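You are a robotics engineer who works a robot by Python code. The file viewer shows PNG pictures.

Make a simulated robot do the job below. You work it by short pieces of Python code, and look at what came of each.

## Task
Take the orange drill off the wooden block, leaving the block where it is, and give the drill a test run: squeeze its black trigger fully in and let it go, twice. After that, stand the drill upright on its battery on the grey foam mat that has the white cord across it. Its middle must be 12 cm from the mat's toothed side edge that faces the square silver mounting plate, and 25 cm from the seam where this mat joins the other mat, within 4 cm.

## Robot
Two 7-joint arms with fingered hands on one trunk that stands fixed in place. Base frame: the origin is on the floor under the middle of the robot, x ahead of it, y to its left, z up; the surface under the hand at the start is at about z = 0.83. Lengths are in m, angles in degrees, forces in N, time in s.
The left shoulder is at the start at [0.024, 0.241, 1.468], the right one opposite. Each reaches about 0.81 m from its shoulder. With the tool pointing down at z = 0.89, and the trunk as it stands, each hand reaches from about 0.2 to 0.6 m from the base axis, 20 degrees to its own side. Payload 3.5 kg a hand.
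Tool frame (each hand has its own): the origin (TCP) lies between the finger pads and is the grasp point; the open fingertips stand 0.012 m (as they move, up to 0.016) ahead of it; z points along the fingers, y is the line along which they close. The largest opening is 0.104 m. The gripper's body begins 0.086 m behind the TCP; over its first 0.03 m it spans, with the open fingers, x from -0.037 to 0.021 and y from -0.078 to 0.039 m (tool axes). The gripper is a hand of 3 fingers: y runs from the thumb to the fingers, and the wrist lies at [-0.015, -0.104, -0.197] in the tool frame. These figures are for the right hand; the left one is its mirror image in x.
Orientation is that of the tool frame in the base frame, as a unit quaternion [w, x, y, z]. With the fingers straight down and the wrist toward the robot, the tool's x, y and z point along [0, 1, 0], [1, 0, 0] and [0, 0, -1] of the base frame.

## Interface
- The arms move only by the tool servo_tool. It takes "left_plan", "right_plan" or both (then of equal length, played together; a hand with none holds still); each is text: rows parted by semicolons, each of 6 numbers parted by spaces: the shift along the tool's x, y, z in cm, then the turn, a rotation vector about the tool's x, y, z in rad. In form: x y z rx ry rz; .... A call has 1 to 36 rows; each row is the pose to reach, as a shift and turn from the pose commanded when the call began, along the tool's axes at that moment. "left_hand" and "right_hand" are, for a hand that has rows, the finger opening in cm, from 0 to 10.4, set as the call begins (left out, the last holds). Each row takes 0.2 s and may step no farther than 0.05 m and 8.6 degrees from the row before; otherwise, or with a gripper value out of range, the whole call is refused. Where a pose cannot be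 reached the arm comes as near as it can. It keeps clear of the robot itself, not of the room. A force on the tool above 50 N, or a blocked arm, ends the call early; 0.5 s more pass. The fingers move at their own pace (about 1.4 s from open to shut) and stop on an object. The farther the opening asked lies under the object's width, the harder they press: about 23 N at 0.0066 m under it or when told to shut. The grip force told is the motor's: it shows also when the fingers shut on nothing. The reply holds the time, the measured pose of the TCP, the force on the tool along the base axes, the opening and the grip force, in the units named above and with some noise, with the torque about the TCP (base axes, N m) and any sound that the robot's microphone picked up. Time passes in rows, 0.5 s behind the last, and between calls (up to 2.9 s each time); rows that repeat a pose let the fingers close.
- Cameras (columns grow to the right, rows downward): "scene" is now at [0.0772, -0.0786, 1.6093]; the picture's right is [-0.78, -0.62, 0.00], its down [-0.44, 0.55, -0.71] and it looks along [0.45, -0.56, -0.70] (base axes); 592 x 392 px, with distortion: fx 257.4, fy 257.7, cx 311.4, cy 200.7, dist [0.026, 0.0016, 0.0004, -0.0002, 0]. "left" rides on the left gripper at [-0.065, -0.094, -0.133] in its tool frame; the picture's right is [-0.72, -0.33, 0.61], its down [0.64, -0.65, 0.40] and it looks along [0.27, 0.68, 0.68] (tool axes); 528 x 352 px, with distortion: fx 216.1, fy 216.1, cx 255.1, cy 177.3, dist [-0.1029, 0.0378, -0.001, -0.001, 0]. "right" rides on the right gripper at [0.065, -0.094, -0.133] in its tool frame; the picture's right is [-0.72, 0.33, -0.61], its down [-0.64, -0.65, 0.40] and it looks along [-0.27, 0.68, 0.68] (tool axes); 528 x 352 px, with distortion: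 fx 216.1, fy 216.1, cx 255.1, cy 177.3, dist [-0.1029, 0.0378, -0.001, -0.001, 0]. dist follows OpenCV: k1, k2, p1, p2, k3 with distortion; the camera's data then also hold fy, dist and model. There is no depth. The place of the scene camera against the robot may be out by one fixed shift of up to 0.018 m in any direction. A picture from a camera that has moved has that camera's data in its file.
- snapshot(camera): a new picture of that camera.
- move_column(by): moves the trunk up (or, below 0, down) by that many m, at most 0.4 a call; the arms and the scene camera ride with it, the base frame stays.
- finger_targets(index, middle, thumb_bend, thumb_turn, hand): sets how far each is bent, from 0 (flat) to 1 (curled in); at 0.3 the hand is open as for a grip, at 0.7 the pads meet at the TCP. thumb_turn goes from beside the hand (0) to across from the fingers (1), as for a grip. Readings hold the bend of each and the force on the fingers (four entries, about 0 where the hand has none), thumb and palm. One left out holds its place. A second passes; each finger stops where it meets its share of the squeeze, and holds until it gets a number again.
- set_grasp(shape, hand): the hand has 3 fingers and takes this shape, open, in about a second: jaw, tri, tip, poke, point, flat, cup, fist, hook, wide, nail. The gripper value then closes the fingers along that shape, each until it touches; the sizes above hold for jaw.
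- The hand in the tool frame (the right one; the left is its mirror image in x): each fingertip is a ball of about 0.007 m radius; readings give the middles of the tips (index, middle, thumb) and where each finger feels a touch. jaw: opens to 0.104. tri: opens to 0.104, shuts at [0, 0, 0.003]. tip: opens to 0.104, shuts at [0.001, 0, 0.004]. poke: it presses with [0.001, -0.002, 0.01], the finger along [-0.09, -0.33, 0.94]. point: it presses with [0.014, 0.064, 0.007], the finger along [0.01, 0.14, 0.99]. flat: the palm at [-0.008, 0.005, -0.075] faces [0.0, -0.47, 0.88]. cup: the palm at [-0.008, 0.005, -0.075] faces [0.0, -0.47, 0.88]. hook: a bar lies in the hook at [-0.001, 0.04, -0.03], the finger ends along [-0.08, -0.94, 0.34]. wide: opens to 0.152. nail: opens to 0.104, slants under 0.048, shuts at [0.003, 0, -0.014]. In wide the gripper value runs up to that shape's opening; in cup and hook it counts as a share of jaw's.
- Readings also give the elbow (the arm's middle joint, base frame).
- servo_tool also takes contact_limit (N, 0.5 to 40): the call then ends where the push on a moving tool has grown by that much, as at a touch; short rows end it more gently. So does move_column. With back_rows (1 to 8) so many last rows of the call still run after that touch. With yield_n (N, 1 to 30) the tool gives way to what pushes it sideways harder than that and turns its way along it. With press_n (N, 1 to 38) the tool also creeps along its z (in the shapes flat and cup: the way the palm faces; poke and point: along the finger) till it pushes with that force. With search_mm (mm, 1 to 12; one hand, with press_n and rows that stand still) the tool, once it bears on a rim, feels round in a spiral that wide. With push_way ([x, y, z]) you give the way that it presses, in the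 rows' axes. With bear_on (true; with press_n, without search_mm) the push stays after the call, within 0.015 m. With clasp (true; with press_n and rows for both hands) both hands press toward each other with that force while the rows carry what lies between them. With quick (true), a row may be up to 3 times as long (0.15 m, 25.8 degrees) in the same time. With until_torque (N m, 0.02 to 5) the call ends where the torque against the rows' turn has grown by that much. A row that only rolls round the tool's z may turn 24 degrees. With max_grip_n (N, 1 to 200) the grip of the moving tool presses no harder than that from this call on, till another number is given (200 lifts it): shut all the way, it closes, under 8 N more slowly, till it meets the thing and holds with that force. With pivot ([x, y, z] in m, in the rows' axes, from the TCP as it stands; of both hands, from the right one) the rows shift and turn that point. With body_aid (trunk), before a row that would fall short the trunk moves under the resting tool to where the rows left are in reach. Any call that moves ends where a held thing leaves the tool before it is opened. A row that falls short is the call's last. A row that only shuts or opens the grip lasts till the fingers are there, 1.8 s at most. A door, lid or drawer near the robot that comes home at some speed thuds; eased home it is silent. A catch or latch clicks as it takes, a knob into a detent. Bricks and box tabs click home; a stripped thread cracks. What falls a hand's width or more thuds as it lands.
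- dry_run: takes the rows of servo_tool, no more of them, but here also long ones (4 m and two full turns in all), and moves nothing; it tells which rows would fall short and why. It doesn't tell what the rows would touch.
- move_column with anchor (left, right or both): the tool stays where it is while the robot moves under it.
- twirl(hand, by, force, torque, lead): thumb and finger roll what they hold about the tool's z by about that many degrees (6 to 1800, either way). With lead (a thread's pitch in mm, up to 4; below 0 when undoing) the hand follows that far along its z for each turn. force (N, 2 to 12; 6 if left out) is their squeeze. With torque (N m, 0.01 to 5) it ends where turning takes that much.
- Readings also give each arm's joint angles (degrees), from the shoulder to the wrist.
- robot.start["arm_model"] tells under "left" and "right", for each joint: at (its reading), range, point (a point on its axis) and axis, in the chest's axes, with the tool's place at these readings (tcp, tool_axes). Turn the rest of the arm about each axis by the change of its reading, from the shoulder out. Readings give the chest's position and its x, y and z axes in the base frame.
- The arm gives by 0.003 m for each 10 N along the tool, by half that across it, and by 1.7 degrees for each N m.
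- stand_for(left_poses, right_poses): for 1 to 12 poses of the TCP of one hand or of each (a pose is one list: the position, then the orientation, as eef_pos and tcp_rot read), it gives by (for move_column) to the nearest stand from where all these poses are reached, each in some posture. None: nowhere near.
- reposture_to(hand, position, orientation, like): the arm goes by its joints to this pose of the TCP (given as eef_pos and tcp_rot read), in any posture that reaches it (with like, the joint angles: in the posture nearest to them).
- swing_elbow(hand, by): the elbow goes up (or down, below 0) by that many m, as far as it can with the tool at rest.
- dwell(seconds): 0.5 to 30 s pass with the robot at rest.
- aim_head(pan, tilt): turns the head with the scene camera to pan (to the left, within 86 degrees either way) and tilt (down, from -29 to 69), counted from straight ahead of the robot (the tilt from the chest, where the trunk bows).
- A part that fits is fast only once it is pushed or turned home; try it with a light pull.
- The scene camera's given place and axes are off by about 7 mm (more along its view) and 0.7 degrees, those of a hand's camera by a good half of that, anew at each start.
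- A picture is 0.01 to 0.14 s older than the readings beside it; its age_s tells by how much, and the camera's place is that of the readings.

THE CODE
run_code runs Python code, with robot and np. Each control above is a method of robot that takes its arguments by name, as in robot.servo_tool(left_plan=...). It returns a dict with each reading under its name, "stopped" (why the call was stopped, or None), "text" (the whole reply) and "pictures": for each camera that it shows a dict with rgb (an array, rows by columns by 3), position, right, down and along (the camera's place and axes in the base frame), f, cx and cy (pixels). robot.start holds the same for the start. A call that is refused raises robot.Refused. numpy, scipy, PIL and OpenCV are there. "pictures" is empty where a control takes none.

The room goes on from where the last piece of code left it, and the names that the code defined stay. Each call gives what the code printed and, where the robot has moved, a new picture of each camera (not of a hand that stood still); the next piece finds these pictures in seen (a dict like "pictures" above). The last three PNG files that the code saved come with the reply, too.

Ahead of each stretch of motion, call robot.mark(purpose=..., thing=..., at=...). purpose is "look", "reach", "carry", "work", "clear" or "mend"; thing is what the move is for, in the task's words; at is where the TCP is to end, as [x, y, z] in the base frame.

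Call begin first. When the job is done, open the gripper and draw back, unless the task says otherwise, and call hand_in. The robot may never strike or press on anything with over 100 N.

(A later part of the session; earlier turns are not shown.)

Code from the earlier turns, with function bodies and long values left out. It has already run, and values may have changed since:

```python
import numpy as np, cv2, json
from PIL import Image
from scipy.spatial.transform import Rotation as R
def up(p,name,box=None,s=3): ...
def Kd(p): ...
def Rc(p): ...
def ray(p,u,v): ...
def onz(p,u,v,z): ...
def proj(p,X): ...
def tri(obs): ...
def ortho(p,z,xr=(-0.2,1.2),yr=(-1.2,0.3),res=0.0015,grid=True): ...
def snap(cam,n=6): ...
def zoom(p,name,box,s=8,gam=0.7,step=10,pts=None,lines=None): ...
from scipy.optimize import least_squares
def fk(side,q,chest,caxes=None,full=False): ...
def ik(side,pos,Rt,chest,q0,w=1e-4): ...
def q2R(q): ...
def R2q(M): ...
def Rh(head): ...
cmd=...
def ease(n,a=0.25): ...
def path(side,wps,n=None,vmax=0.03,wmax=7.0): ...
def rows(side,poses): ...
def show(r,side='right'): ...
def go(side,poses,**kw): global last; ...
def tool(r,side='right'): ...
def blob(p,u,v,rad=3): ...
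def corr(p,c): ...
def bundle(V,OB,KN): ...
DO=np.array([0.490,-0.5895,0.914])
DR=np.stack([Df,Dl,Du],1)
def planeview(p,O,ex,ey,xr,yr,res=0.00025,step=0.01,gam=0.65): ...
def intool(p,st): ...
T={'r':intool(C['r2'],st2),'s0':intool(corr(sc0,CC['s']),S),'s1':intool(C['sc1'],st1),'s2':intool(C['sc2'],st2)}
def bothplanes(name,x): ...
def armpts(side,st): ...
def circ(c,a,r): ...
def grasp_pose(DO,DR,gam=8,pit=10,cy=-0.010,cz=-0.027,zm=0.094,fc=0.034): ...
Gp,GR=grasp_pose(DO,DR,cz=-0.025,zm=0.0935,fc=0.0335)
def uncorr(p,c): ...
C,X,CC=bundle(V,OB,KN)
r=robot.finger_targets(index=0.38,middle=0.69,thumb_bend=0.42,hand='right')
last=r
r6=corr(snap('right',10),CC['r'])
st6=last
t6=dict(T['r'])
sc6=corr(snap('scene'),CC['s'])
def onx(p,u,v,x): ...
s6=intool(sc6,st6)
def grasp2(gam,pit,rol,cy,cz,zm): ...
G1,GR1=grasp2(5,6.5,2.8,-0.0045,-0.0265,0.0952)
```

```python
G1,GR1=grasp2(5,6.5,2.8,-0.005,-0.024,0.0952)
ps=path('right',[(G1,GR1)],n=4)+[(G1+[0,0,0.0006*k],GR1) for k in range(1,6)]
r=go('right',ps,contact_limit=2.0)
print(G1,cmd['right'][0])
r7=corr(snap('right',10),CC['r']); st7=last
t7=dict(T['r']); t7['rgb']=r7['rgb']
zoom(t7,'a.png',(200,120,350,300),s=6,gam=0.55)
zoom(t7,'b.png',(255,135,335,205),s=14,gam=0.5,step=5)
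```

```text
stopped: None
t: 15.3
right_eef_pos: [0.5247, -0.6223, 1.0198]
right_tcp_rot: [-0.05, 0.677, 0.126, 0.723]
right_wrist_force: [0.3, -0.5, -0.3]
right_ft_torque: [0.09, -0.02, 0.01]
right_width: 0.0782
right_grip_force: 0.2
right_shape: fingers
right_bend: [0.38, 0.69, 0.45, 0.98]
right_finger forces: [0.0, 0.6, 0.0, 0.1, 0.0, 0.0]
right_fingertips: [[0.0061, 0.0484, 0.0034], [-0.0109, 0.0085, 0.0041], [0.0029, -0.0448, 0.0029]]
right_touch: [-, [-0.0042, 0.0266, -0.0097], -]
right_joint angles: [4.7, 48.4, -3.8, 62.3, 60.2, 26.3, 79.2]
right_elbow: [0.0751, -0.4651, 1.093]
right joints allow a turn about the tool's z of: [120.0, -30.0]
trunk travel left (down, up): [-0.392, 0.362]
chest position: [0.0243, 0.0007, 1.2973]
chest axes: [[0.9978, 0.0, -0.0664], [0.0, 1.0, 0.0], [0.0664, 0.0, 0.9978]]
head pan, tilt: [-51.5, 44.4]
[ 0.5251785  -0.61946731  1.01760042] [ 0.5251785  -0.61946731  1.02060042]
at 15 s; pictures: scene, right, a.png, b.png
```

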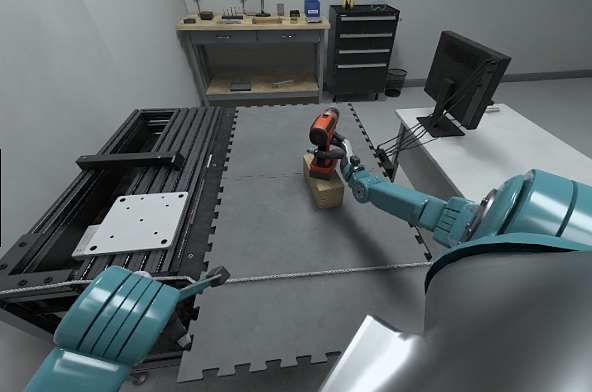

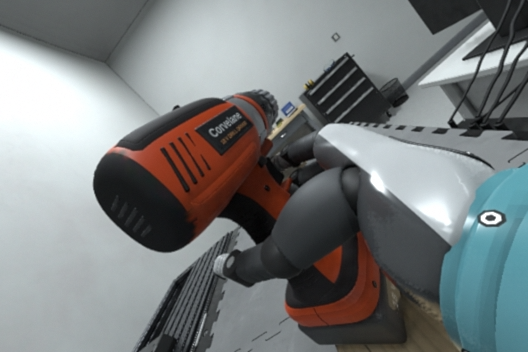

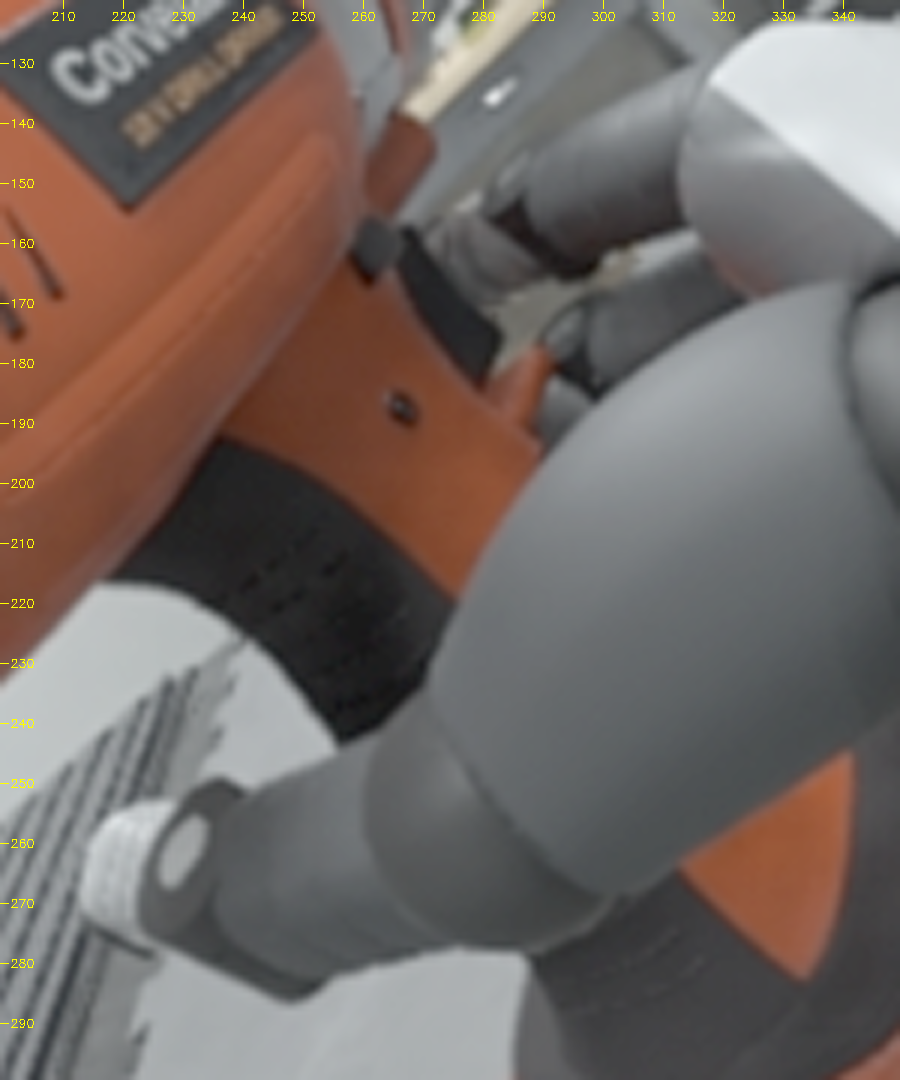

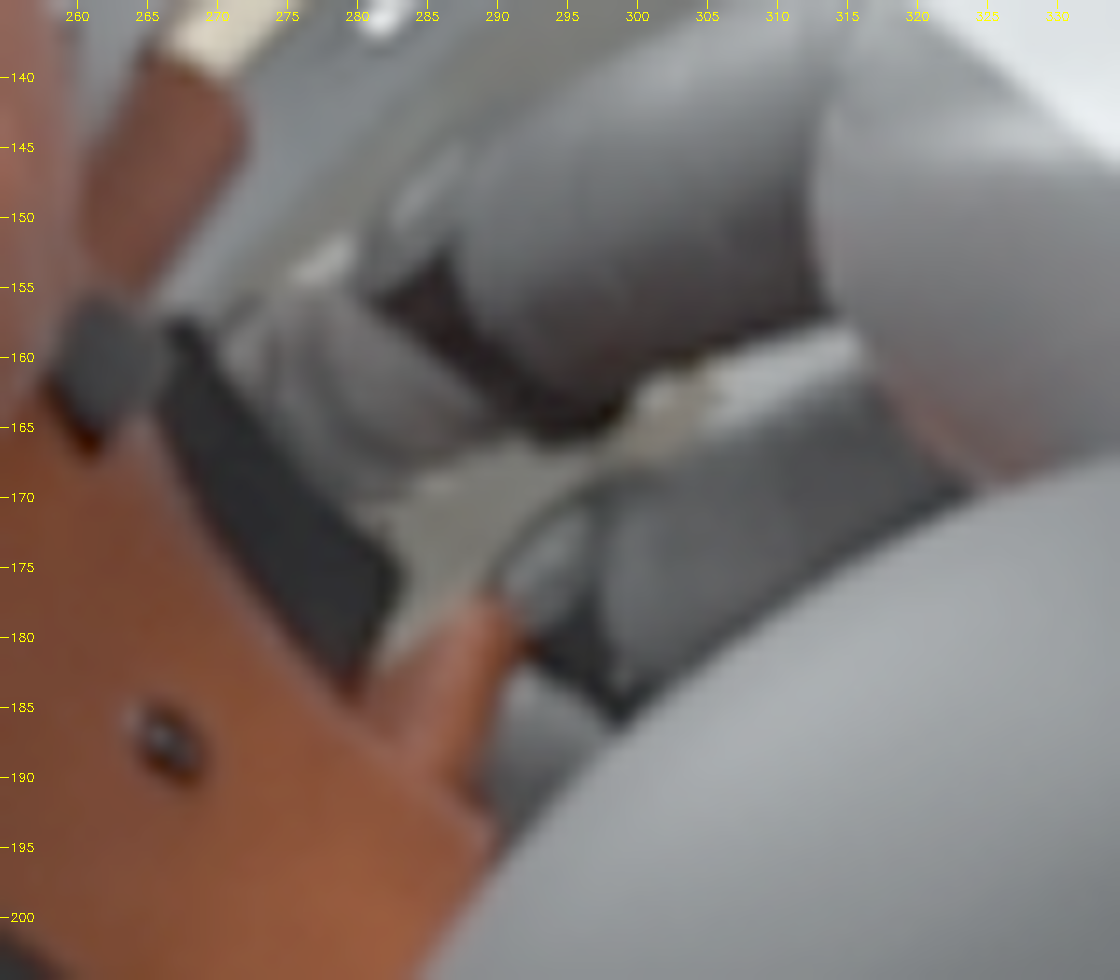

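```python
p,Rt=tool(st7); print('touch in D',(DR.T@(p+Rt@np.array([-0.0042,0.0266,-0.0097])-DO)*1000).round(1),'handle centre in tool',(Rt.T@(DO+DR@np.array([0.0335,0,0.096])-p)*1000).round(1))
r=robot.finger_targets(middle=0.85,thumb_bend=0.8,hand='right'); last=r; show(r)
r8=corr(snap('right',10),CC['r']); st8=last
t8=dict(T['r']); t8['rgb']=r8['rgb']
zoom(t8,'a.png',(200,120,350,300),s=6,gam=0.55)
sc8=corr(snap('scene'),CC['s'])
zoom(sc8,'c.png',(290,100,370,212),s=9,gam=0.6)
```

```text
touch in D [ 68.4   9.9 104.2] handle centre in tool [ -7.8  -8.  -23. ]
stopped: None
t: 17.1
right_eef_pos: [0.5252, -0.6198, 1.0191]
right_tcp_rot: [-0.052, 0.677, 0.122, 0.724]
right_wrist_force: [-1.2, -1.0, -0.7]
right_mean force: [-0.18, 0.68, -0.43]
right_ft_torque: [0.33, -0.1, 0.0]
right_width: 0.0448
right_grip_force: 24.4
right_shape: fingers
right_bend: [0.39, 0.72, 0.62, 1.0]
right_finger forces: [6.2, 19.6, 0.0, 0.1, 23.1, 0.1]
right_fingertips: [[0.0063, 0.0482, 0.0037], [-0.0091, 0.0043, -0.0003], [0.0043, -0.0123, 0.0021]]
right_touch: [[0.009, 0.0408, -0.03], [-0.0084, 0.0191, -0.015], [0.0028, -0.0207, -0.0222]]
right_joint angles: [4.7, 48.1, -3.6, 62.4, 60.5, 26.1, 79.2]
right_elbow: [0.0766, -0.4641, 1.0933]
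trunk travel left (down, up): [-0.392, 0.362]
chest position: [0.025, -0.0011, 1.2976]
chest axes: [[0.9978, 0.0, -0.0665], [0.0, 1.0, 0.0005], [0.0665, -0.0005, 0.9978]]
head pan, tilt: [-51.5, 44.4]
at 19 s; pictures: scene, right, a.png, c.png
```

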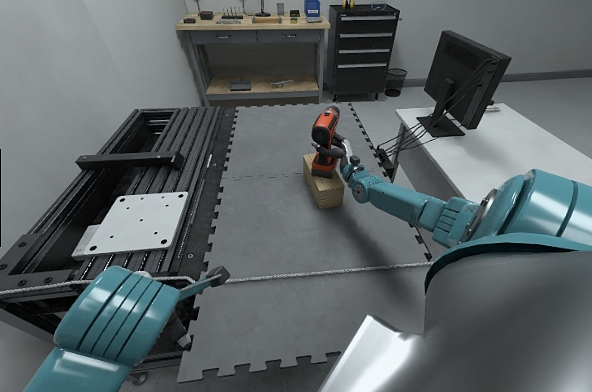

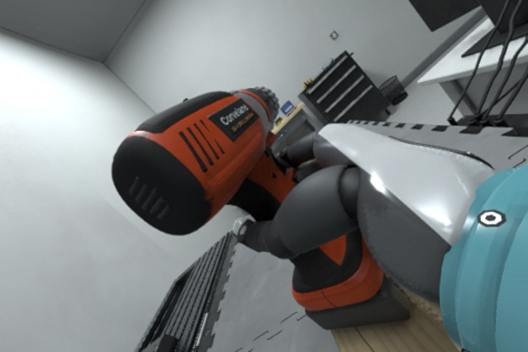

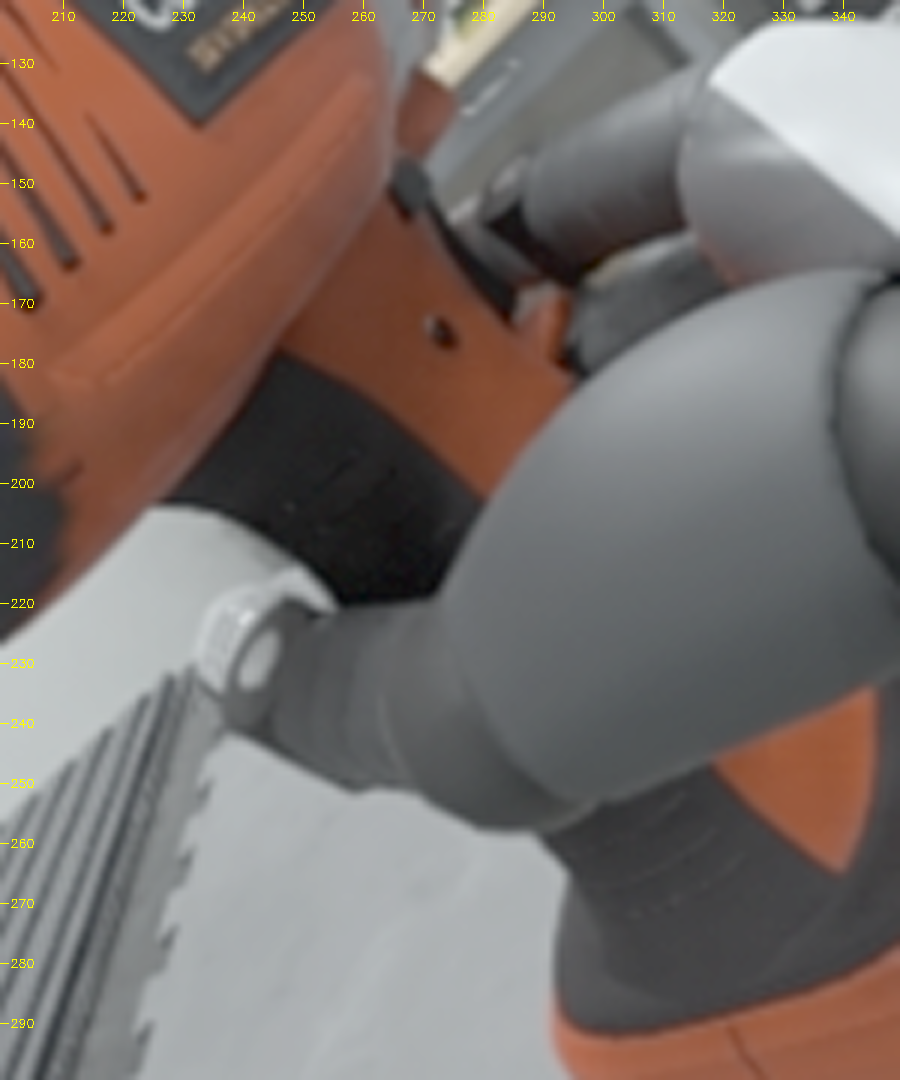

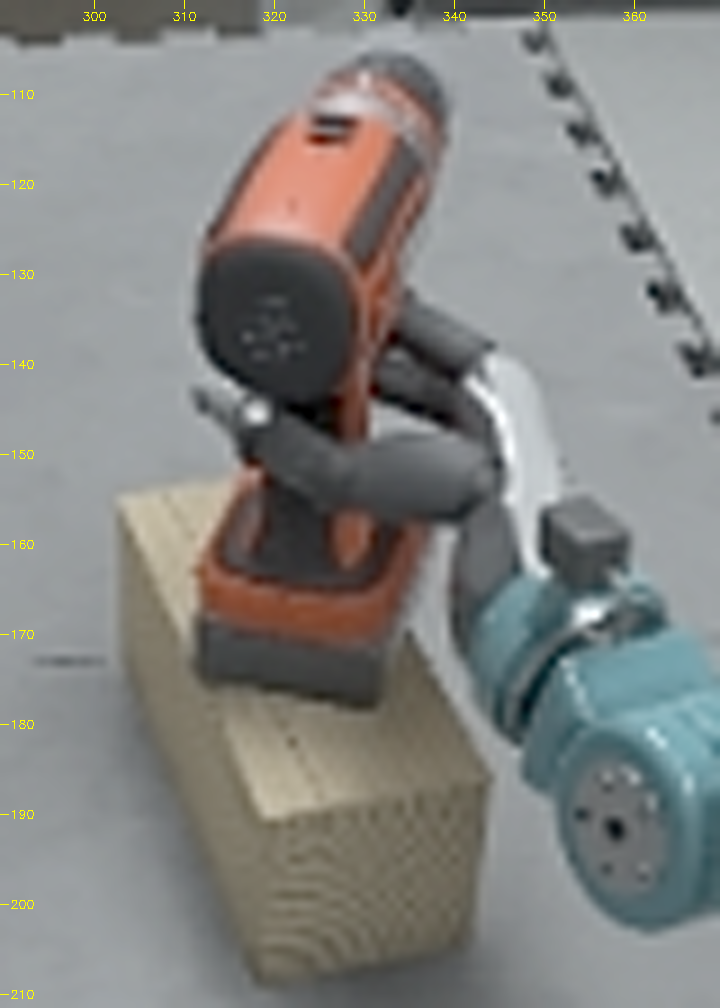

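```python
XD={n:DR.T@(X[n]-DO) for n in X}
def pnp(obs,R0,t0):
    def f(x):
        Rm=R.from_rotvec(x[:3]).as_matrix()@R0; t=t0+x[3:]
        return np.concatenate([proj(c,Rm@XD[n]+t)[0]-uv for c,n,uv in obs])
    s=least_squares(f,np.zeros(6),x_scale=0.01); print('res',s.fun.round(1))
    return R.from_rotvec(s.x[:3]).as_matrix()@R0,t0+s.x[3:]
zoom(t8,'a.png',(165,85,305,205),s=8,gam=0.55)
zoom(t8,'b.png',(255,135,335,205),s=14,gam=0.5,step=5)
zoom(t8,'c.png',(280,220,420,340),s=8,gam=0.5)
print(last['text'][-400:])
```

```text
021]]
right_touch: [[0.009, 0.0408, -0.03], [-0.0084, 0.0191, -0.015], [0.0028, -0.0207, -0.0222]]
right_joint angles: [4.7, 48.1, -3.6, 62.4, 60.5, 26.1, 79.2]
right_elbow: [0.0766, -0.4641, 1.0933]
trunk travel left (down, up): [-0.392, 0.362]
chest position: [0.025, -0.0011, 1.2976]
chest axes: [[0.9978, 0.0, -0.0665], [0.0, 1.0, 0.0005], [0.0665, -0.0005, 0.9978]]
head pan, tilt: [-51.5, 44.4]
at 19 s; pictures: a.png, b.png, c.png
```

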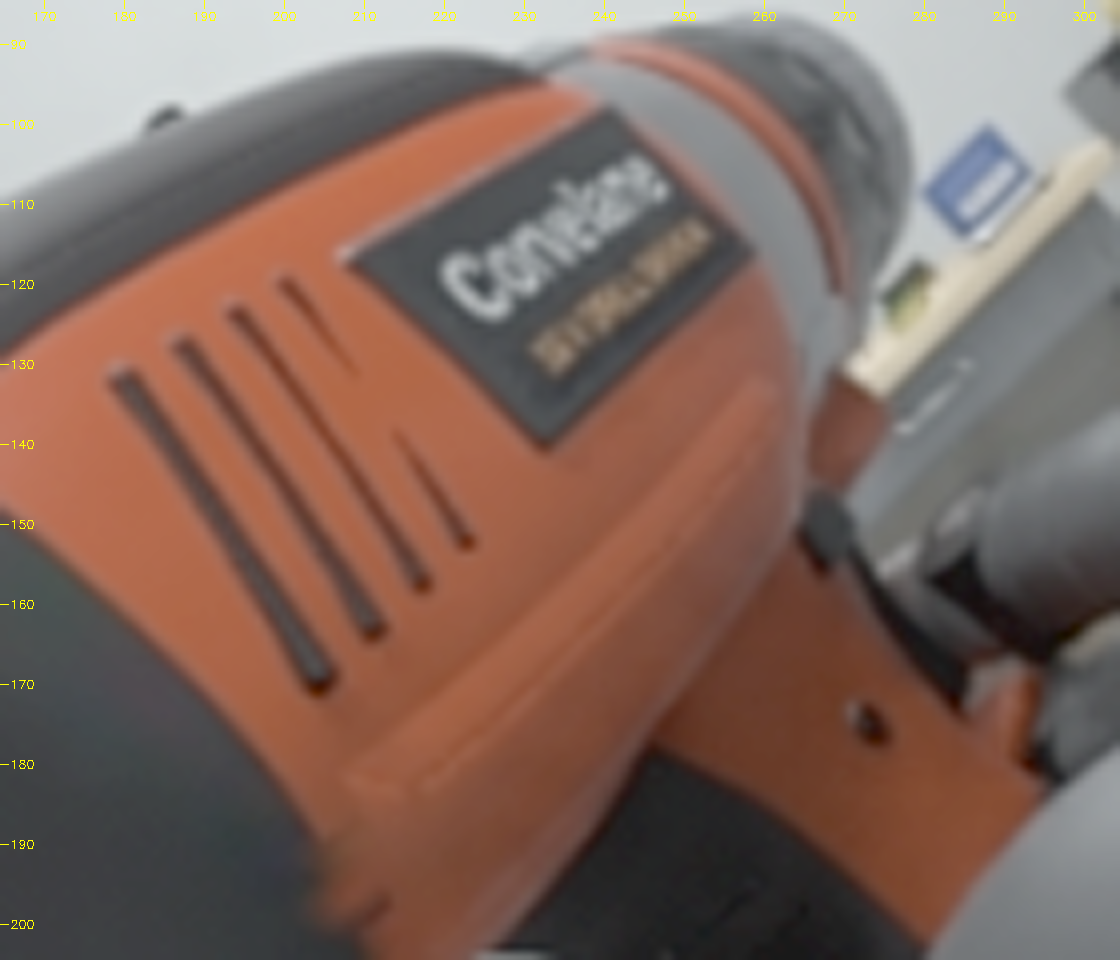

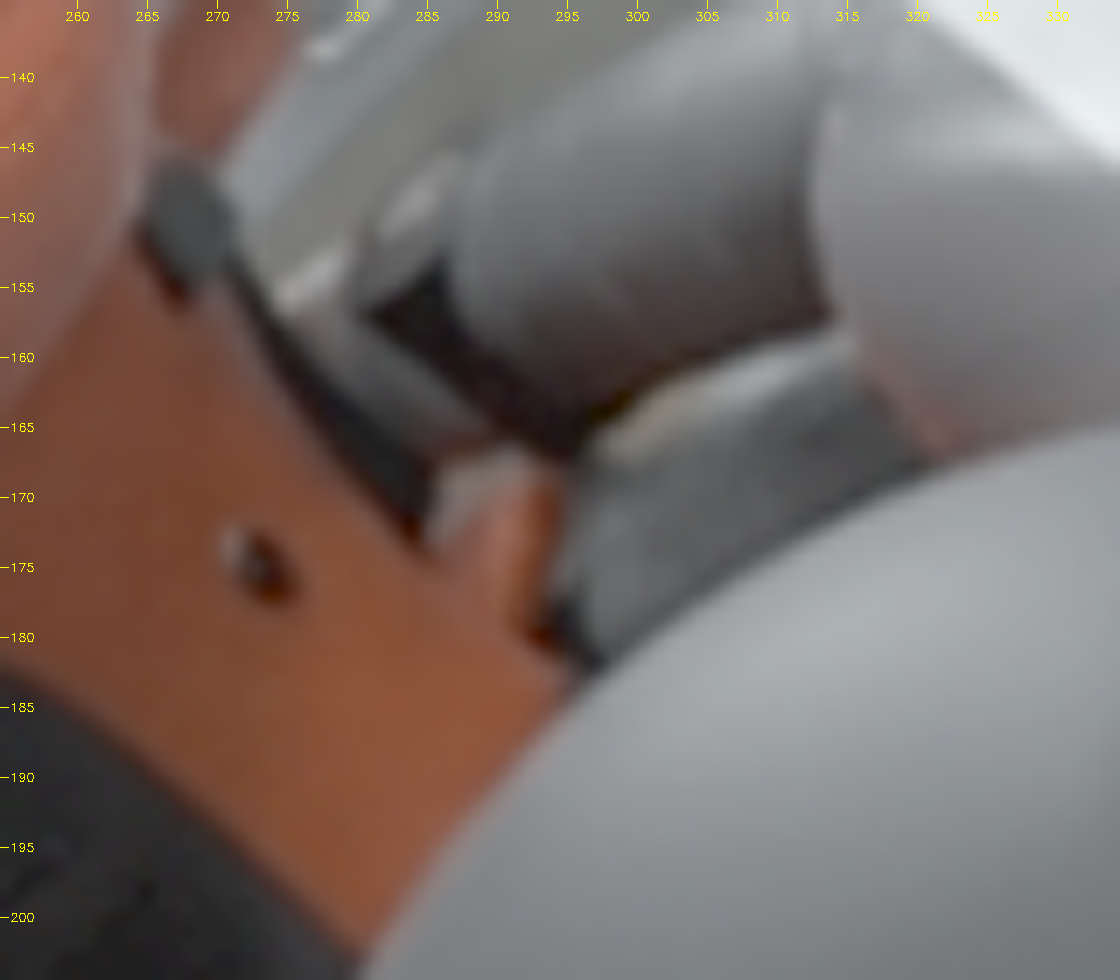

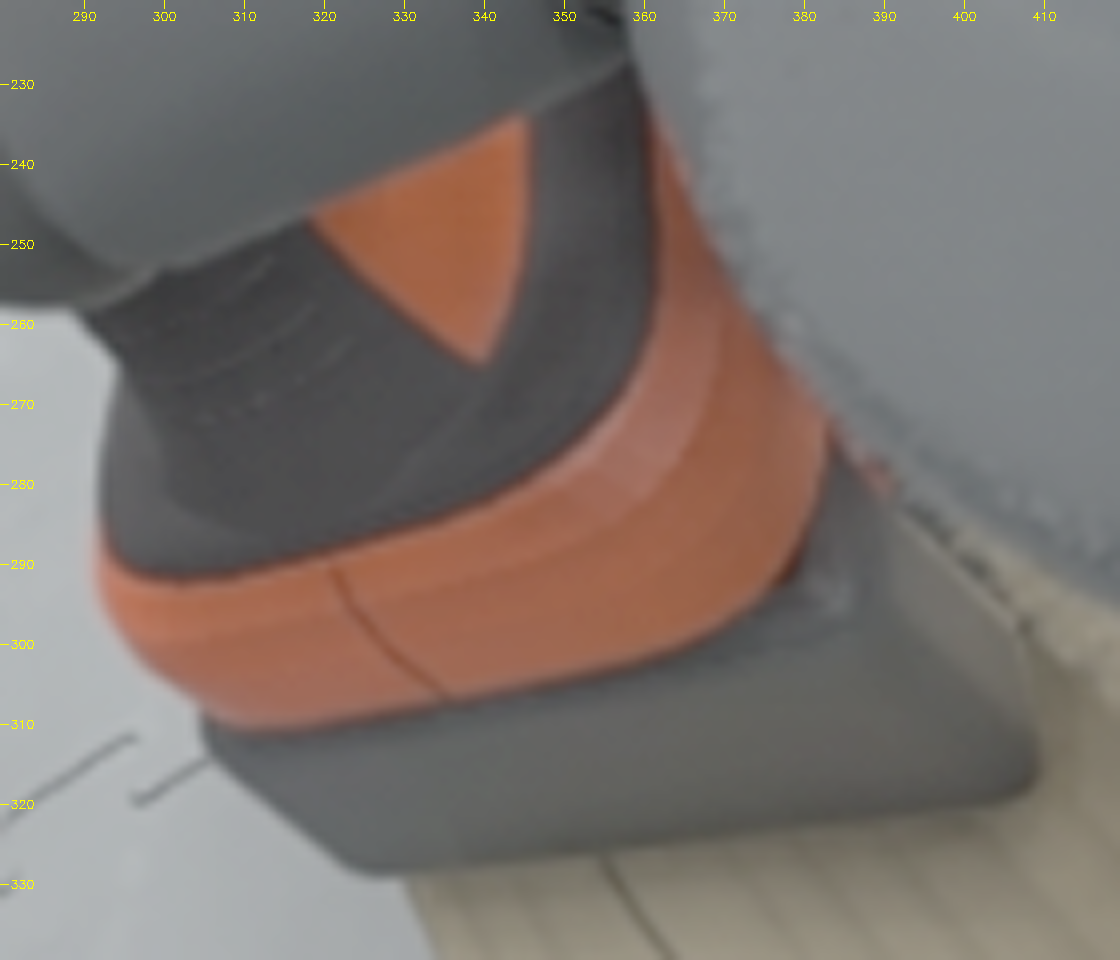

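```python
s8=intool(sc8,st8)
p7,R7=tool(st7); RD7=R7.T@DR; tD7=R7.T@(DO-p7)
obs=[(t8,'screw',(272.8,175)),(t8,'lab_br',(232.6,141.2)),(t8,'lab_tr',(207.5,117.3)),(t8,'lab_bf',(259.2,116.8)),(t8,'lab_tf',(240.5,97.7)),(t8,'vent_b',(204.3,170)),(t8,'vent_t',(179.8,132.3)),(t8,'guard',(293.3,168.5)),(t8,'bat_rr',(409,318.5)),(t8,'bat_rl',(324,329)),
(s8,'cap',(319.5,136.2)),(s8,'sw',(326.4,113.2)),(s8,'bat_rr',(331.6,178.3)),(s8,'bat_rl',(311.2,175.3))]
RD8,tD8=pnp(obs,RD7,tD7)
def report(RD,tD,st):
    p,Rt=tool(st); Rw=Rt@RD; ow=Rt@tD+p
    print('world origin',ow.round(4),'heading',np.degrees(np.arctan2(Rw[1,0],Rw[0,0])).round(1),'nose up',np.degrees(np.arcsin(Rw[2,0])).round(1),'left up',np.degrees(np.arcsin(Rw[2,1])).round(1))
    print('f in tool',RD[:,0].round(3),'handle centre',((RD@np.array([0.0335,0,0.096])+tD)*1000).round(1))
    tx=st.get('right_touch')
    if tx is not None:
        print('touch',tx)
    return Rw,ow
report(RD8,tD8,st8)
for pt in [[0.009,0.0408,-0.03],[-0.0084,0.0191,-0.015],[0.0028,-0.0207,-0.0222]]: print((RD8.T@(np.array(pt)-tD8)*1000).round(1))
Image.fromarray(planeview(t8,tD8-0.008*RD8[:,1],RD8[:,0],RD8[:,2],(0.02,0.11),(0.09,0.15),res=0.0001)).save('a.png')
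Image.fromarray(planeview(t7,tD7-0.008*RD7[:,1],RD7[:,0],RD7[:,2],(0.02,0.11),(0.09,0.15),res=0.0001)).save('b.png')
```

```text
res [ 0.5  0.3 -0.  -0.8 -0.3 -0.1  0.2 -0.1 -0.8  0.9  0.5  0.3 -0.3 -0.3
  0.2 -0.3 -0.   0.3  0.1 -0.3 -0.3 -0.2 -0.1 -0.2 -0.8  0.1 -0.4 -0.5]
world origin [ 0.4895 -0.6006  0.9137] heading -68.6 nose up 0.1 left up -0.3
f in tool [-0.11   0.986  0.123] handle centre [ -8.5   4.7 -25.8]
touch [[0.009, 0.0408, -0.03], [-0.0084, 0.0191, -0.015], [0.0028, -0.0207, -0.0222]]
[ 66.7  -9.6 116.8]
[49.1  8.9 98.2]
[  7.7   6.3 104.8]
at 19 s; pictures: a.png, b.png
```

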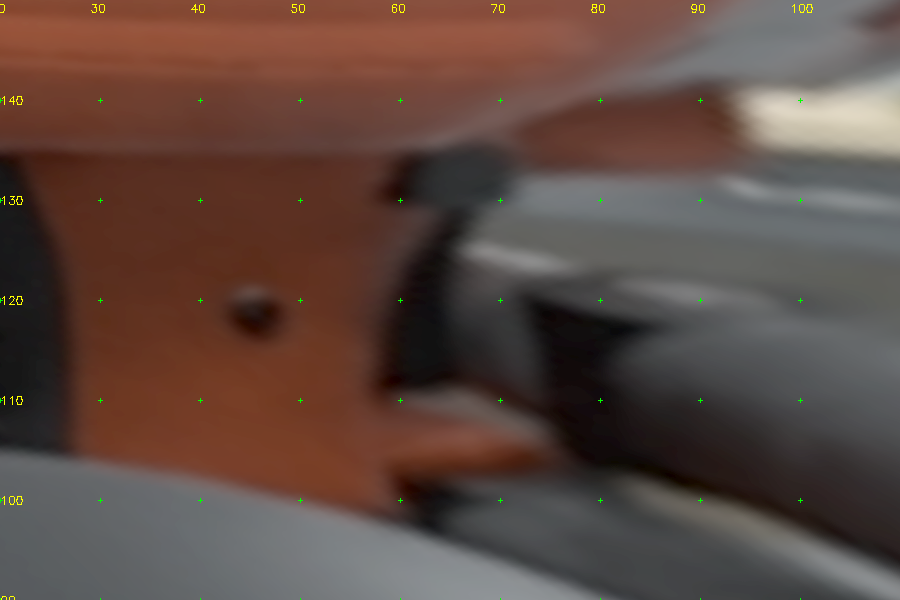

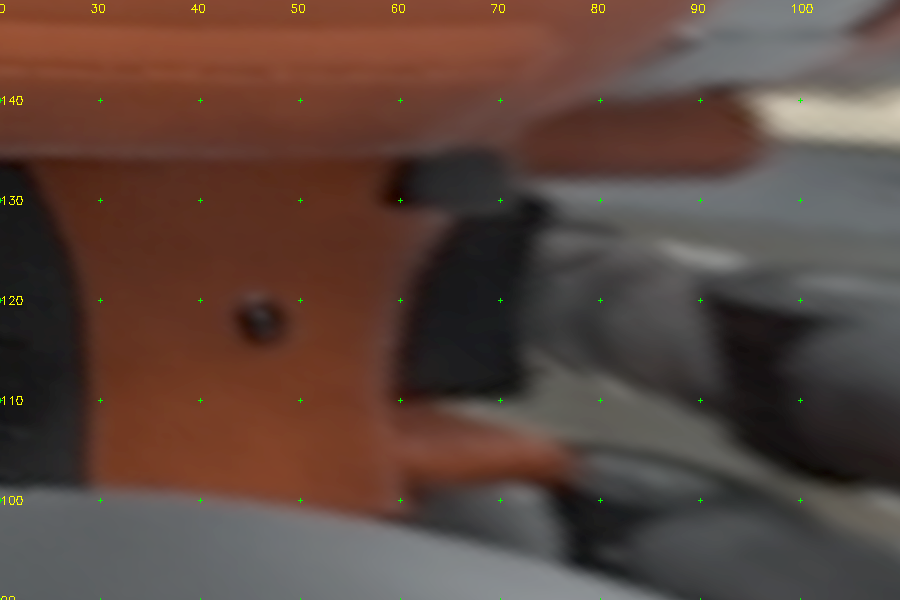

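```python
robot.mark(purpose='mend',thing='black trigger',at=[float(v) for v in last['right_eef_pos']])
r=robot.finger_targets(index=0.19,hand='right'); last=r; show(r)
def hs(n=8):
    t=dict(T['r']); t['rgb']=snap('right',n)['rgb']; return t
t9=hs(); st9=last
def trigview(t,RD,tD): return planeview(t,tD-0.008*RD[:,1],RD[:,0],RD[:,2],(0.02,0.11),(0.09,0.15),res=0.0001)
Image.fromarray(trigview(t9,RD8,tD8)).save('a.png')
```

```text
stopped: None
t: 20.1
right_eef_pos: [0.5255, -0.6194, 1.019]
right_tcp_rot: [-0.052, 0.676, 0.121, 0.725]
right_wrist_force: [-0.4, -0.3, -3.4]
right_mean force: [0.14, 0.01, -3.09]
right_ft_torque: [0.25, -0.15, -0.05]
right_width: 0.071
right_grip_force: 21.4
right_shape: fingers
right_bend: [0.17, 0.72, 0.62, 1.0]
right_finger forces: [0.0, 22.7, 0.1, 0.1, 19.8, 0.0]
right_fingertips: [[0.009, 0.0752, -0.0061], [-0.0099, 0.0055, -0.0003], [0.0031, -0.0091, 0.0011]]
right_touch: [-, [-0.0093, 0.022, -0.0162], [0.001, -0.018, -0.023]]
right_joint angles: [4.5, 48.1, -3.5, 62.6, 60.5, 26.2, 79.1]
right_elbow: [0.0746, -0.4662, 1.0905]
trunk travel left (down, up): [-0.392, 0.362]
chest position: [0.0252, -0.0012, 1.2977]
chest axes: [[0.9978, 0.0, -0.0668], [0.0, 1.0, 0.0006], [0.0668, -0.0006, 0.9978]]
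head pan, tilt: [-51.5, 44.4]
at 20 s; pictures: scene, right, a.png
```

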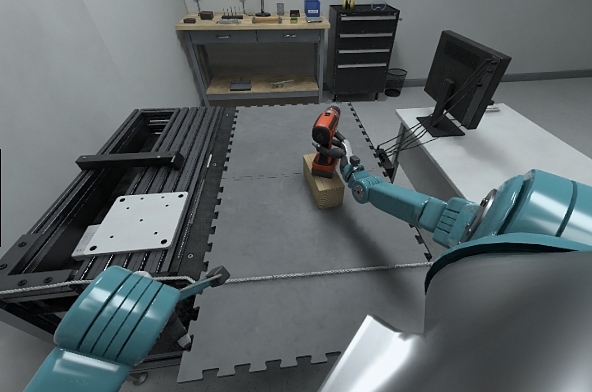

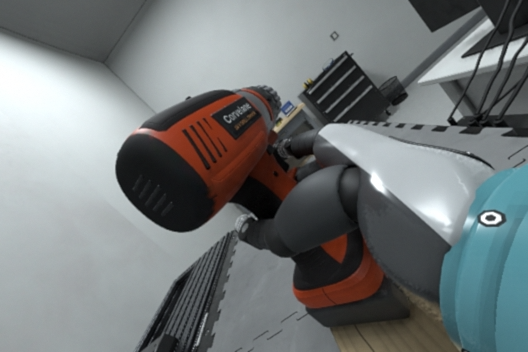

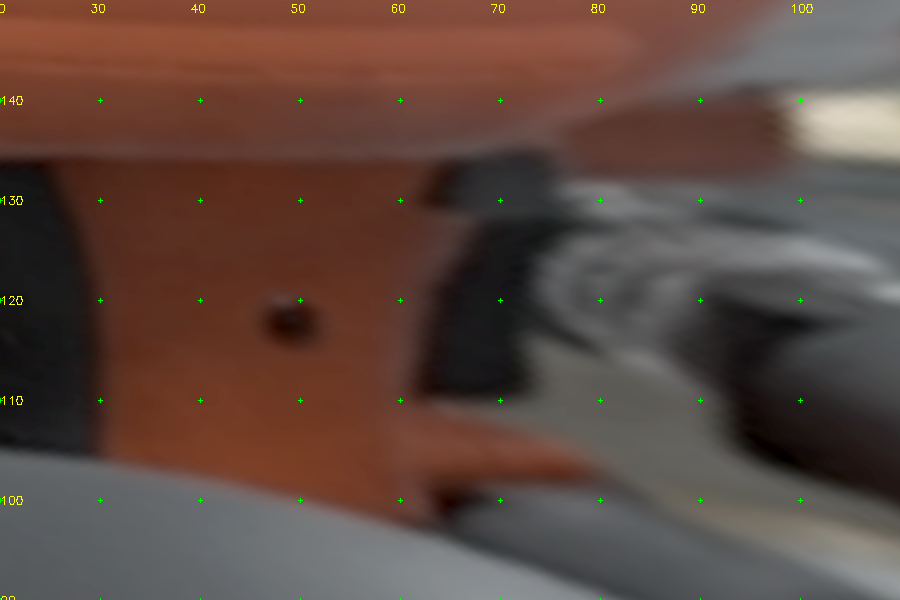

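```python
ref_obs=[(n,uv) for c,n,uv in obs if c is t8]
def track(t,ref=t8,robs=ref_obs,init=None):
    g=lambda a:cv2.resize(cv2.cvtColor((255*(a['rgb']/255.)**0.6).astype(np.uint8),cv2.COLOR_RGB2GRAY),None,fx=3,fy=3,interpolation=cv2.INTER_CUBIC)
    use=[(n,uv) for n,uv in robs if n not in ('guard',)]
    p0=(np.array([uv for n,uv in use],np.float32)+0.5)*3-0.5
    p1,stt,err=cv2.calcOpticalFlowPyrLK(g(ref),g(t),p0.reshape(-1,1,2),None,winSize=(31,31),maxLevel=3)
    p1=(p1[:,0]+0.5)/3-0.5
    o=[(t,n,p1[i]) for i,(n,_) in enumerate(use) if stt[i] and err[i]<25]
    print([n for _,n,_ in o])
    return pnp(o,RD8,tD8)
RD,tD=track(t8); report(RD,tD,st8)
RD9,tD9=track(t9); report(RD9,tD9,st9)
robot.mark(purpose='carry',thing='orange drill',at=[0.56,-0.38,0.99])
p0,R0=cmd['right']
ps=[(p0+[0,0,z],R0) for z in (0.001,0.003,0.006,0.011,0.017,0.023,0.028,0.031,0.032)]
r=go('right',ps+[ps[-1]]*2)
t10=hs(); st10=last
RD10,tD10=track(t10); report(RD10,tD10,st10)
Image.fromarray(trigview(t10,RD10,tD10)).save('a.png')
sc10=corr(snap('scene'),CC['s'])
zoom(sc10,'c.png',(290,90,370,212),s=8,gam=0.6)
```

```text
['screw', 'lab_br', 'lab_tr', 'lab_bf', 'lab_tf', 'vent_b', 'vent_t', 'bat_rr', 'bat_rl']
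res [ 0.6  0.2 -0.  -0.8 -0.2 -0.   0.3 -0.1 -0.6  1.   0.4  0.2 -0.3 -0.2
 -0.2  0.4  0.1 -0.5]
world origin [ 0.4896 -0.6006  0.9138] heading -68.8 nose up 0.0 left up -0.3
f in tool [-0.111  0.987  0.12 ] handle centre [ -8.5   4.8 -25.7]
touch [[0.009, 0.0408, -0.03], [-0.0084, 0.0191, -0.015], [0.0028, -0.0207, -0.0222]]
['screw', 'lab_br', 'lab_tr', 'lab_bf', 'lab_tf', 'vent_b', 'vent_t', 'bat_rr', 'bat_rl']
res [ 0.9  0.4 -0.1 -0.8 -0.2 -0.1  0.3 -0.1 -0.5  1.   0.2  0.3 -0.4 -0.3
 -0.2  0.2  0.  -0.4]
world origin [ 0.4904 -0.6014  0.9134] heading -69.4 nose up -0.2 left up 0.0
f in tool [-0.115  0.987  0.109] handle centre [ -9.    6.7 -26.4]
touch [None, [-0.0093, 0.022, -0.0162], [0.001, -0.018, -0.023]]
stopped: None
t: 22.4
right_eef_pos: [0.5255, -0.6206, 1.0509]
right_tcp_rot: [-0.049, 0.679, 0.125, 0.722]
right_wrist_force: [0.0, -0.3, -9.5]
right_mean force: [0.15, 0.0, -8.81]
right_ft_torque: [0.23, -0.19, 0.02]
right_width: 0.069
right_grip_force: 21.5
right_shape: fingers
right_bend: [0.18, 0.72, 0.62, 1.0]
right_finger forces: [0.0, 23.3, 0.1, 0.1, 19.2, 0.1]
right_fingertips: [[0.0081, 0.0755, -0.0052], [-0.0099, 0.0055, -0.0003], [0.0031, -0.0091, 0.0011]]
right_touch: [-, [-0.0094, 0.0214, -0.0164], [0.0007, -0.0182, -0.0232]]
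right_joint angles: [0.9, 48.1, 4.6, 70.4, 64.1, 19.3, 72.3]
right_elbow: [0.0622, -0.4671, 1.0941]
right joints allow a turn about the tool's z of: [130.0, -40.0]
trunk travel left (down, up): [-0.392, 0.362]
chest position: [0.0253, -0.0013, 1.2976]
chest axes: [[0.9978, 0.0, -0.0668], [0.0, 1.0, 0.0007], [0.0668, -0.0007, 0.9978]]
head pan, tilt: [-51.5, 44.4]
['screw', 'lab_br', 'lab_tr', 'lab_bf', 'lab_tf', 'vent_b', 'vent_t', 'bat_rr', 'bat_rl']
res [-0.1  0.3 -0.4 -0.4 -0.2  0.2  0.6  0.1 -0.6  1.2  0.4  0.   0.1 -0.3
  2.   0.4 -2.3 -1.6]
world origin [ 0.4914 -0.6046  0.9455] heading -69.5 nose up 0.3 left up -0.6
f in tool [-0.112  0.988  0.108] handle centre [ -9.    7.7 -25. ]
touch [None, [-0.0094, 0.0214, -0.0164], [0.0007, -0.0182, -0.0232]]
at 22 s; pictures: scene, right, a.png, c.png
```

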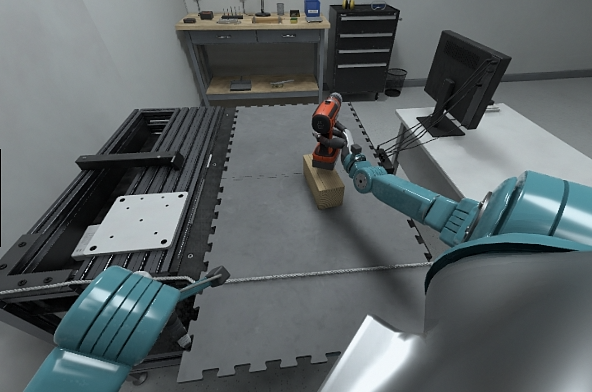

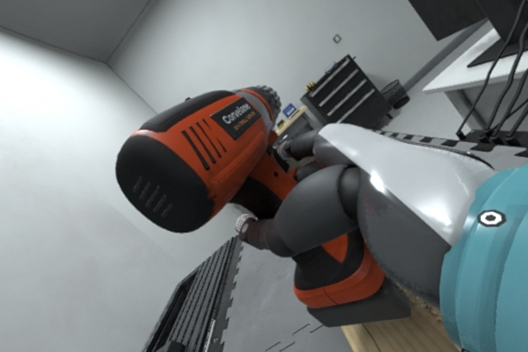

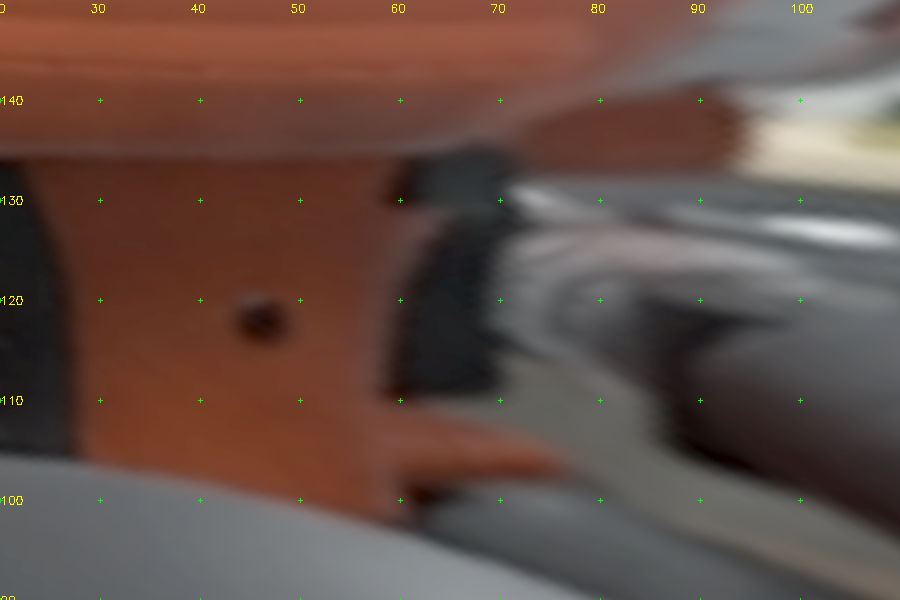

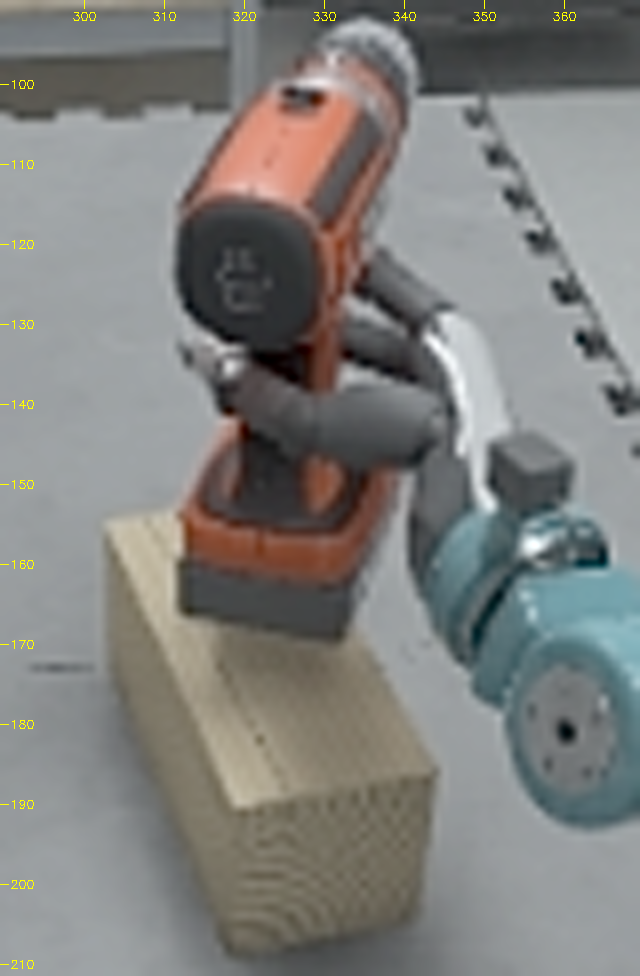

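```python
ref_obs=[(n,uv) for n,uv in ref_obs if not n.startswith('bat')]
# extra marks on the battery housing, given 3D positions from the fitted pose
def addmark(name,uv,axis,val):
    o,rr=ray(t8,*uv); o=RD8.T@(o-tD8); rr=RD8.T@rr; XD[name]=o+rr*(val-o[axis])/rr[axis]; ref_obs.append((name,uv)); print(name,(XD[name]*1000).round(1))
addmark('seam_t',(321.2,290.5),1,0.0); addmark('seam_b',(335.3,306.7),1,0.0); addmark('tri',(339.7,265.3),1,-0.0185)
RD10,tD10=track(t10,robs=ref_obs); report(RD10,tD10,st10)
Image.fromarray(np.hstack([ortho(C['sc2'],0.8255,(0.45,0.90),(-0.65,-0.15),res=0.0007),ortho(C['l0'],0.8255,(0.45,0.90),(-0.65,-0.15),res=0.0007)])).save('c.png')
TG=np.array([0.573,-0.360,0.8255])
def place_pose(head,dz,RD,tD):
    h=np.radians(head); Rw=np.array([[np.cos(h),-np.sin(h),0],[np.sin(h),np.cos(h),0],[0,0,1]])
    ow=TG+[0,0,dz]-Rw@np.array([0.055,0,0]); Rt=Rw@RD.T; return ow-Rt@tD,Rt
ch=np.array(last['chest position'])
for head in (-69.5,-60,-50):
    pp,Rp=place_pose(head,0,RD10,tD10)
    print(head,pp.round(3),'wrist',(pp+Rp@np.array([-0.015,-0.104,-0.197])).round(3))
    ps=path('right',[(pp+[0,0,0.12],Rp),(pp,Rp),(pp-0.09*Rp[:,2],Rp)],n=30)
    print(robot.dry_run(right_plan=rows('right',ps))['text'].split('\n')[0])
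```

```text
seam_t [-0.9  0.  47.4]
seam_b [-3.6  0.  32.2]
tri [  9.  -18.5  53.5]
['screw', 'lab_br', 'lab_tr', 'lab_bf', 'lab_tf', 'vent_b', 'vent_t', 'seam_t', 'seam_b', 'tri']
res [ 0.8  0.3 -0.1 -0.6 -0.4  0.   0.9 -0.3 -0.6  0.9  0.4  0.3 -0.5 -0.3
 -0.  -0.1 -0.2  0.  -0.2 -0.2]
world origin [ 0.489  -0.6046  0.9451] heading -69.5 nose up 0.4 left up -1.1
f in tool [-0.111  0.988  0.109] handle centre [ -9.1   6.9 -26.5]
touch [None, [-0.0094, 0.0214, -0.0164], [0.0007, -0.0182, -0.0232]]
-69.5 [ 0.589 -0.326  0.932] wrist [ 0.375 -0.275  0.893]
every row is in reach
-60 [ 0.583 -0.324  0.932] wrist [ 0.363 -0.309  0.893]
every row is in reach
-50 [ 0.576 -0.323  0.932] wrist [ 0.358 -0.346  0.893]
every row is in reach
at 22 s; pictures: scene, c.png
```

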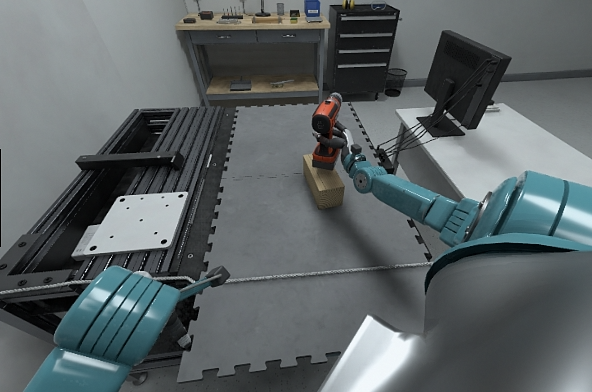

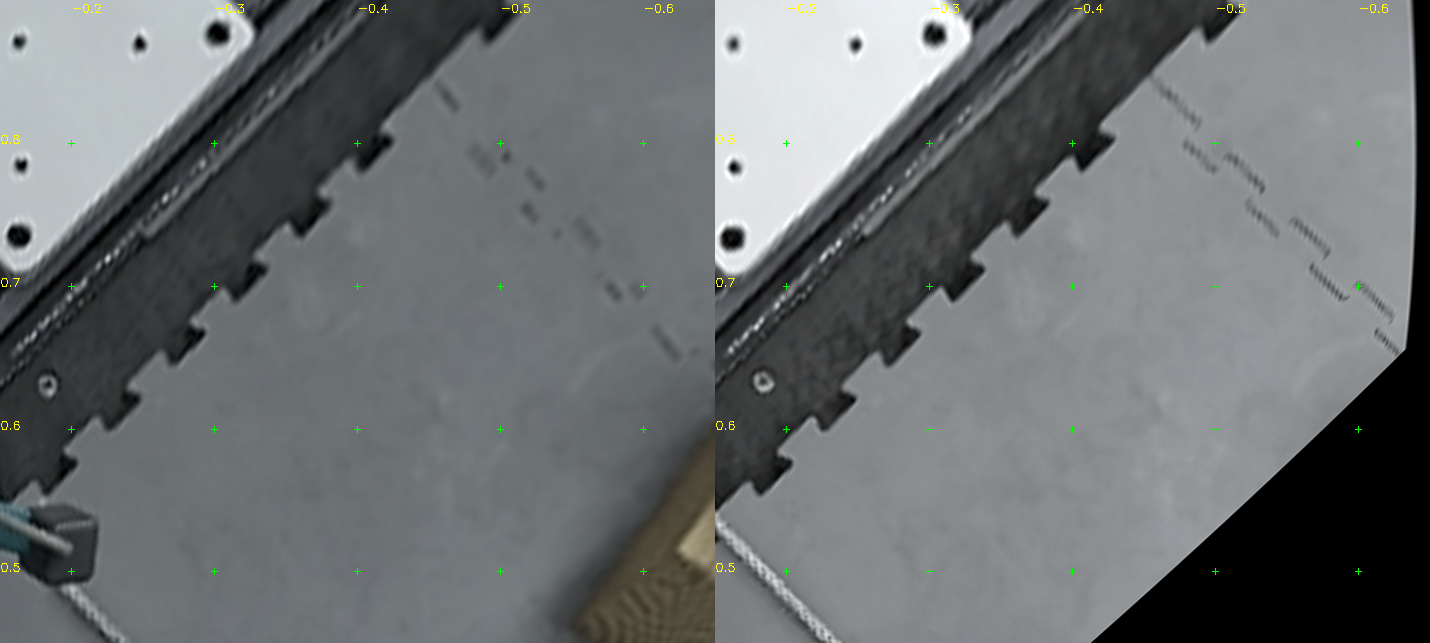

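```python
TG=np.array([0.576,-0.359,0.8255]); HEAD=-65
ph,Rp=place_pose(HEAD,0.05,RD10,tD10)
p0,R0=cmd['right']
Rmid=R0@R.from_rotvec(0.55*R.from_matrix(R0.T@Rp).as_rotvec()).as_matrix()
pm=p0+0.55*(ph-p0); pm[2]=p0[2]-0.003
ps=path('right',[(pm,Rmid),(ph,Rp)],vmax=0.022)
print(len(ps),ph)
robot.mark(purpose='carry',thing='orange drill',at=[float(v) for v in ph])
r=go('right',ps)
t11=hs(); st11=last
RD11,tD11=track(t11,robs=ref_obs); report(RD11,tD11,st11)
Image.fromarray(trigview(t11,RD11,tD11)).save('a.png')
```

```text
20 [ 0.58895229 -0.32382107  0.98157933]
stopped: None
t: 26.8
right_eef_pos: [0.588, -0.3246, 0.981]
right_tcp_rot: [-0.08, 0.669, 0.147, 0.724]
right_wrist_force: [-0.7, -0.3, -9.5]
right_ft_torque: [0.28, -0.15, -0.01]
right_width: 0.0683
right_grip_force: 20.3
right_shape: fingers
right_bend: [0.18, 0.72, 0.63, 1.0]
right_finger forces: [0.1, 23.2, 0.0, 0.1, 18.3, 0.0]
right_fingertips: [[0.0081, 0.0755, -0.0052], [-0.0099, 0.0055, -0.0003], [0.0028, -0.007, 0.0001]]
right_touch: [-, [-0.0085, 0.023, -0.016], [0.0013, -0.0181, -0.023]]
right_joint angles: [8.7, 4.5, 3.7, 79.2, 53.6, 18.4, 37.8]
right_elbow: [0.0991, -0.269, 1.001]
right joints allow a turn about the tool's z of: [10.0, -70.0]
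trunk travel left (down, up): [-0.392, 0.362]
chest position: [0.0253, -0.0001, 1.2977]
chest axes: [[0.9978, 0.0, -0.0665], [0.0, 1.0, 0.0003], [0.0665, -0.0003, 0.9978]]
head pan, tilt: [-51.5, 44.4]
['screw', 'lab_br', 'lab_tr', 'lab_bf', 'lab_tf', 'vent_b', 'vent_t', 'seam_t', 'seam_b', 'tri']
res [ 0.1  0.6 -0.2 -0.7 -0.2 -0.1  0.7 -0.1 -0.4  0.7  0.1  0.3 -0.3 -0.4
  4.5 -1.6 -2.5  0.5 -1.7  1.1]
world origin [ 0.5522 -0.3101  0.8751] heading -64.6 nose up 0.0 left up 0.2
f in tool [-0.112  0.987  0.117] handle centre [ -9.1   7.1 -26.2]
touch [None, [-0.0085, 0.023, -0.016], [0.0013, -0.0181, -0.023]]
at 27 s; pictures: scene, right, a.png
```

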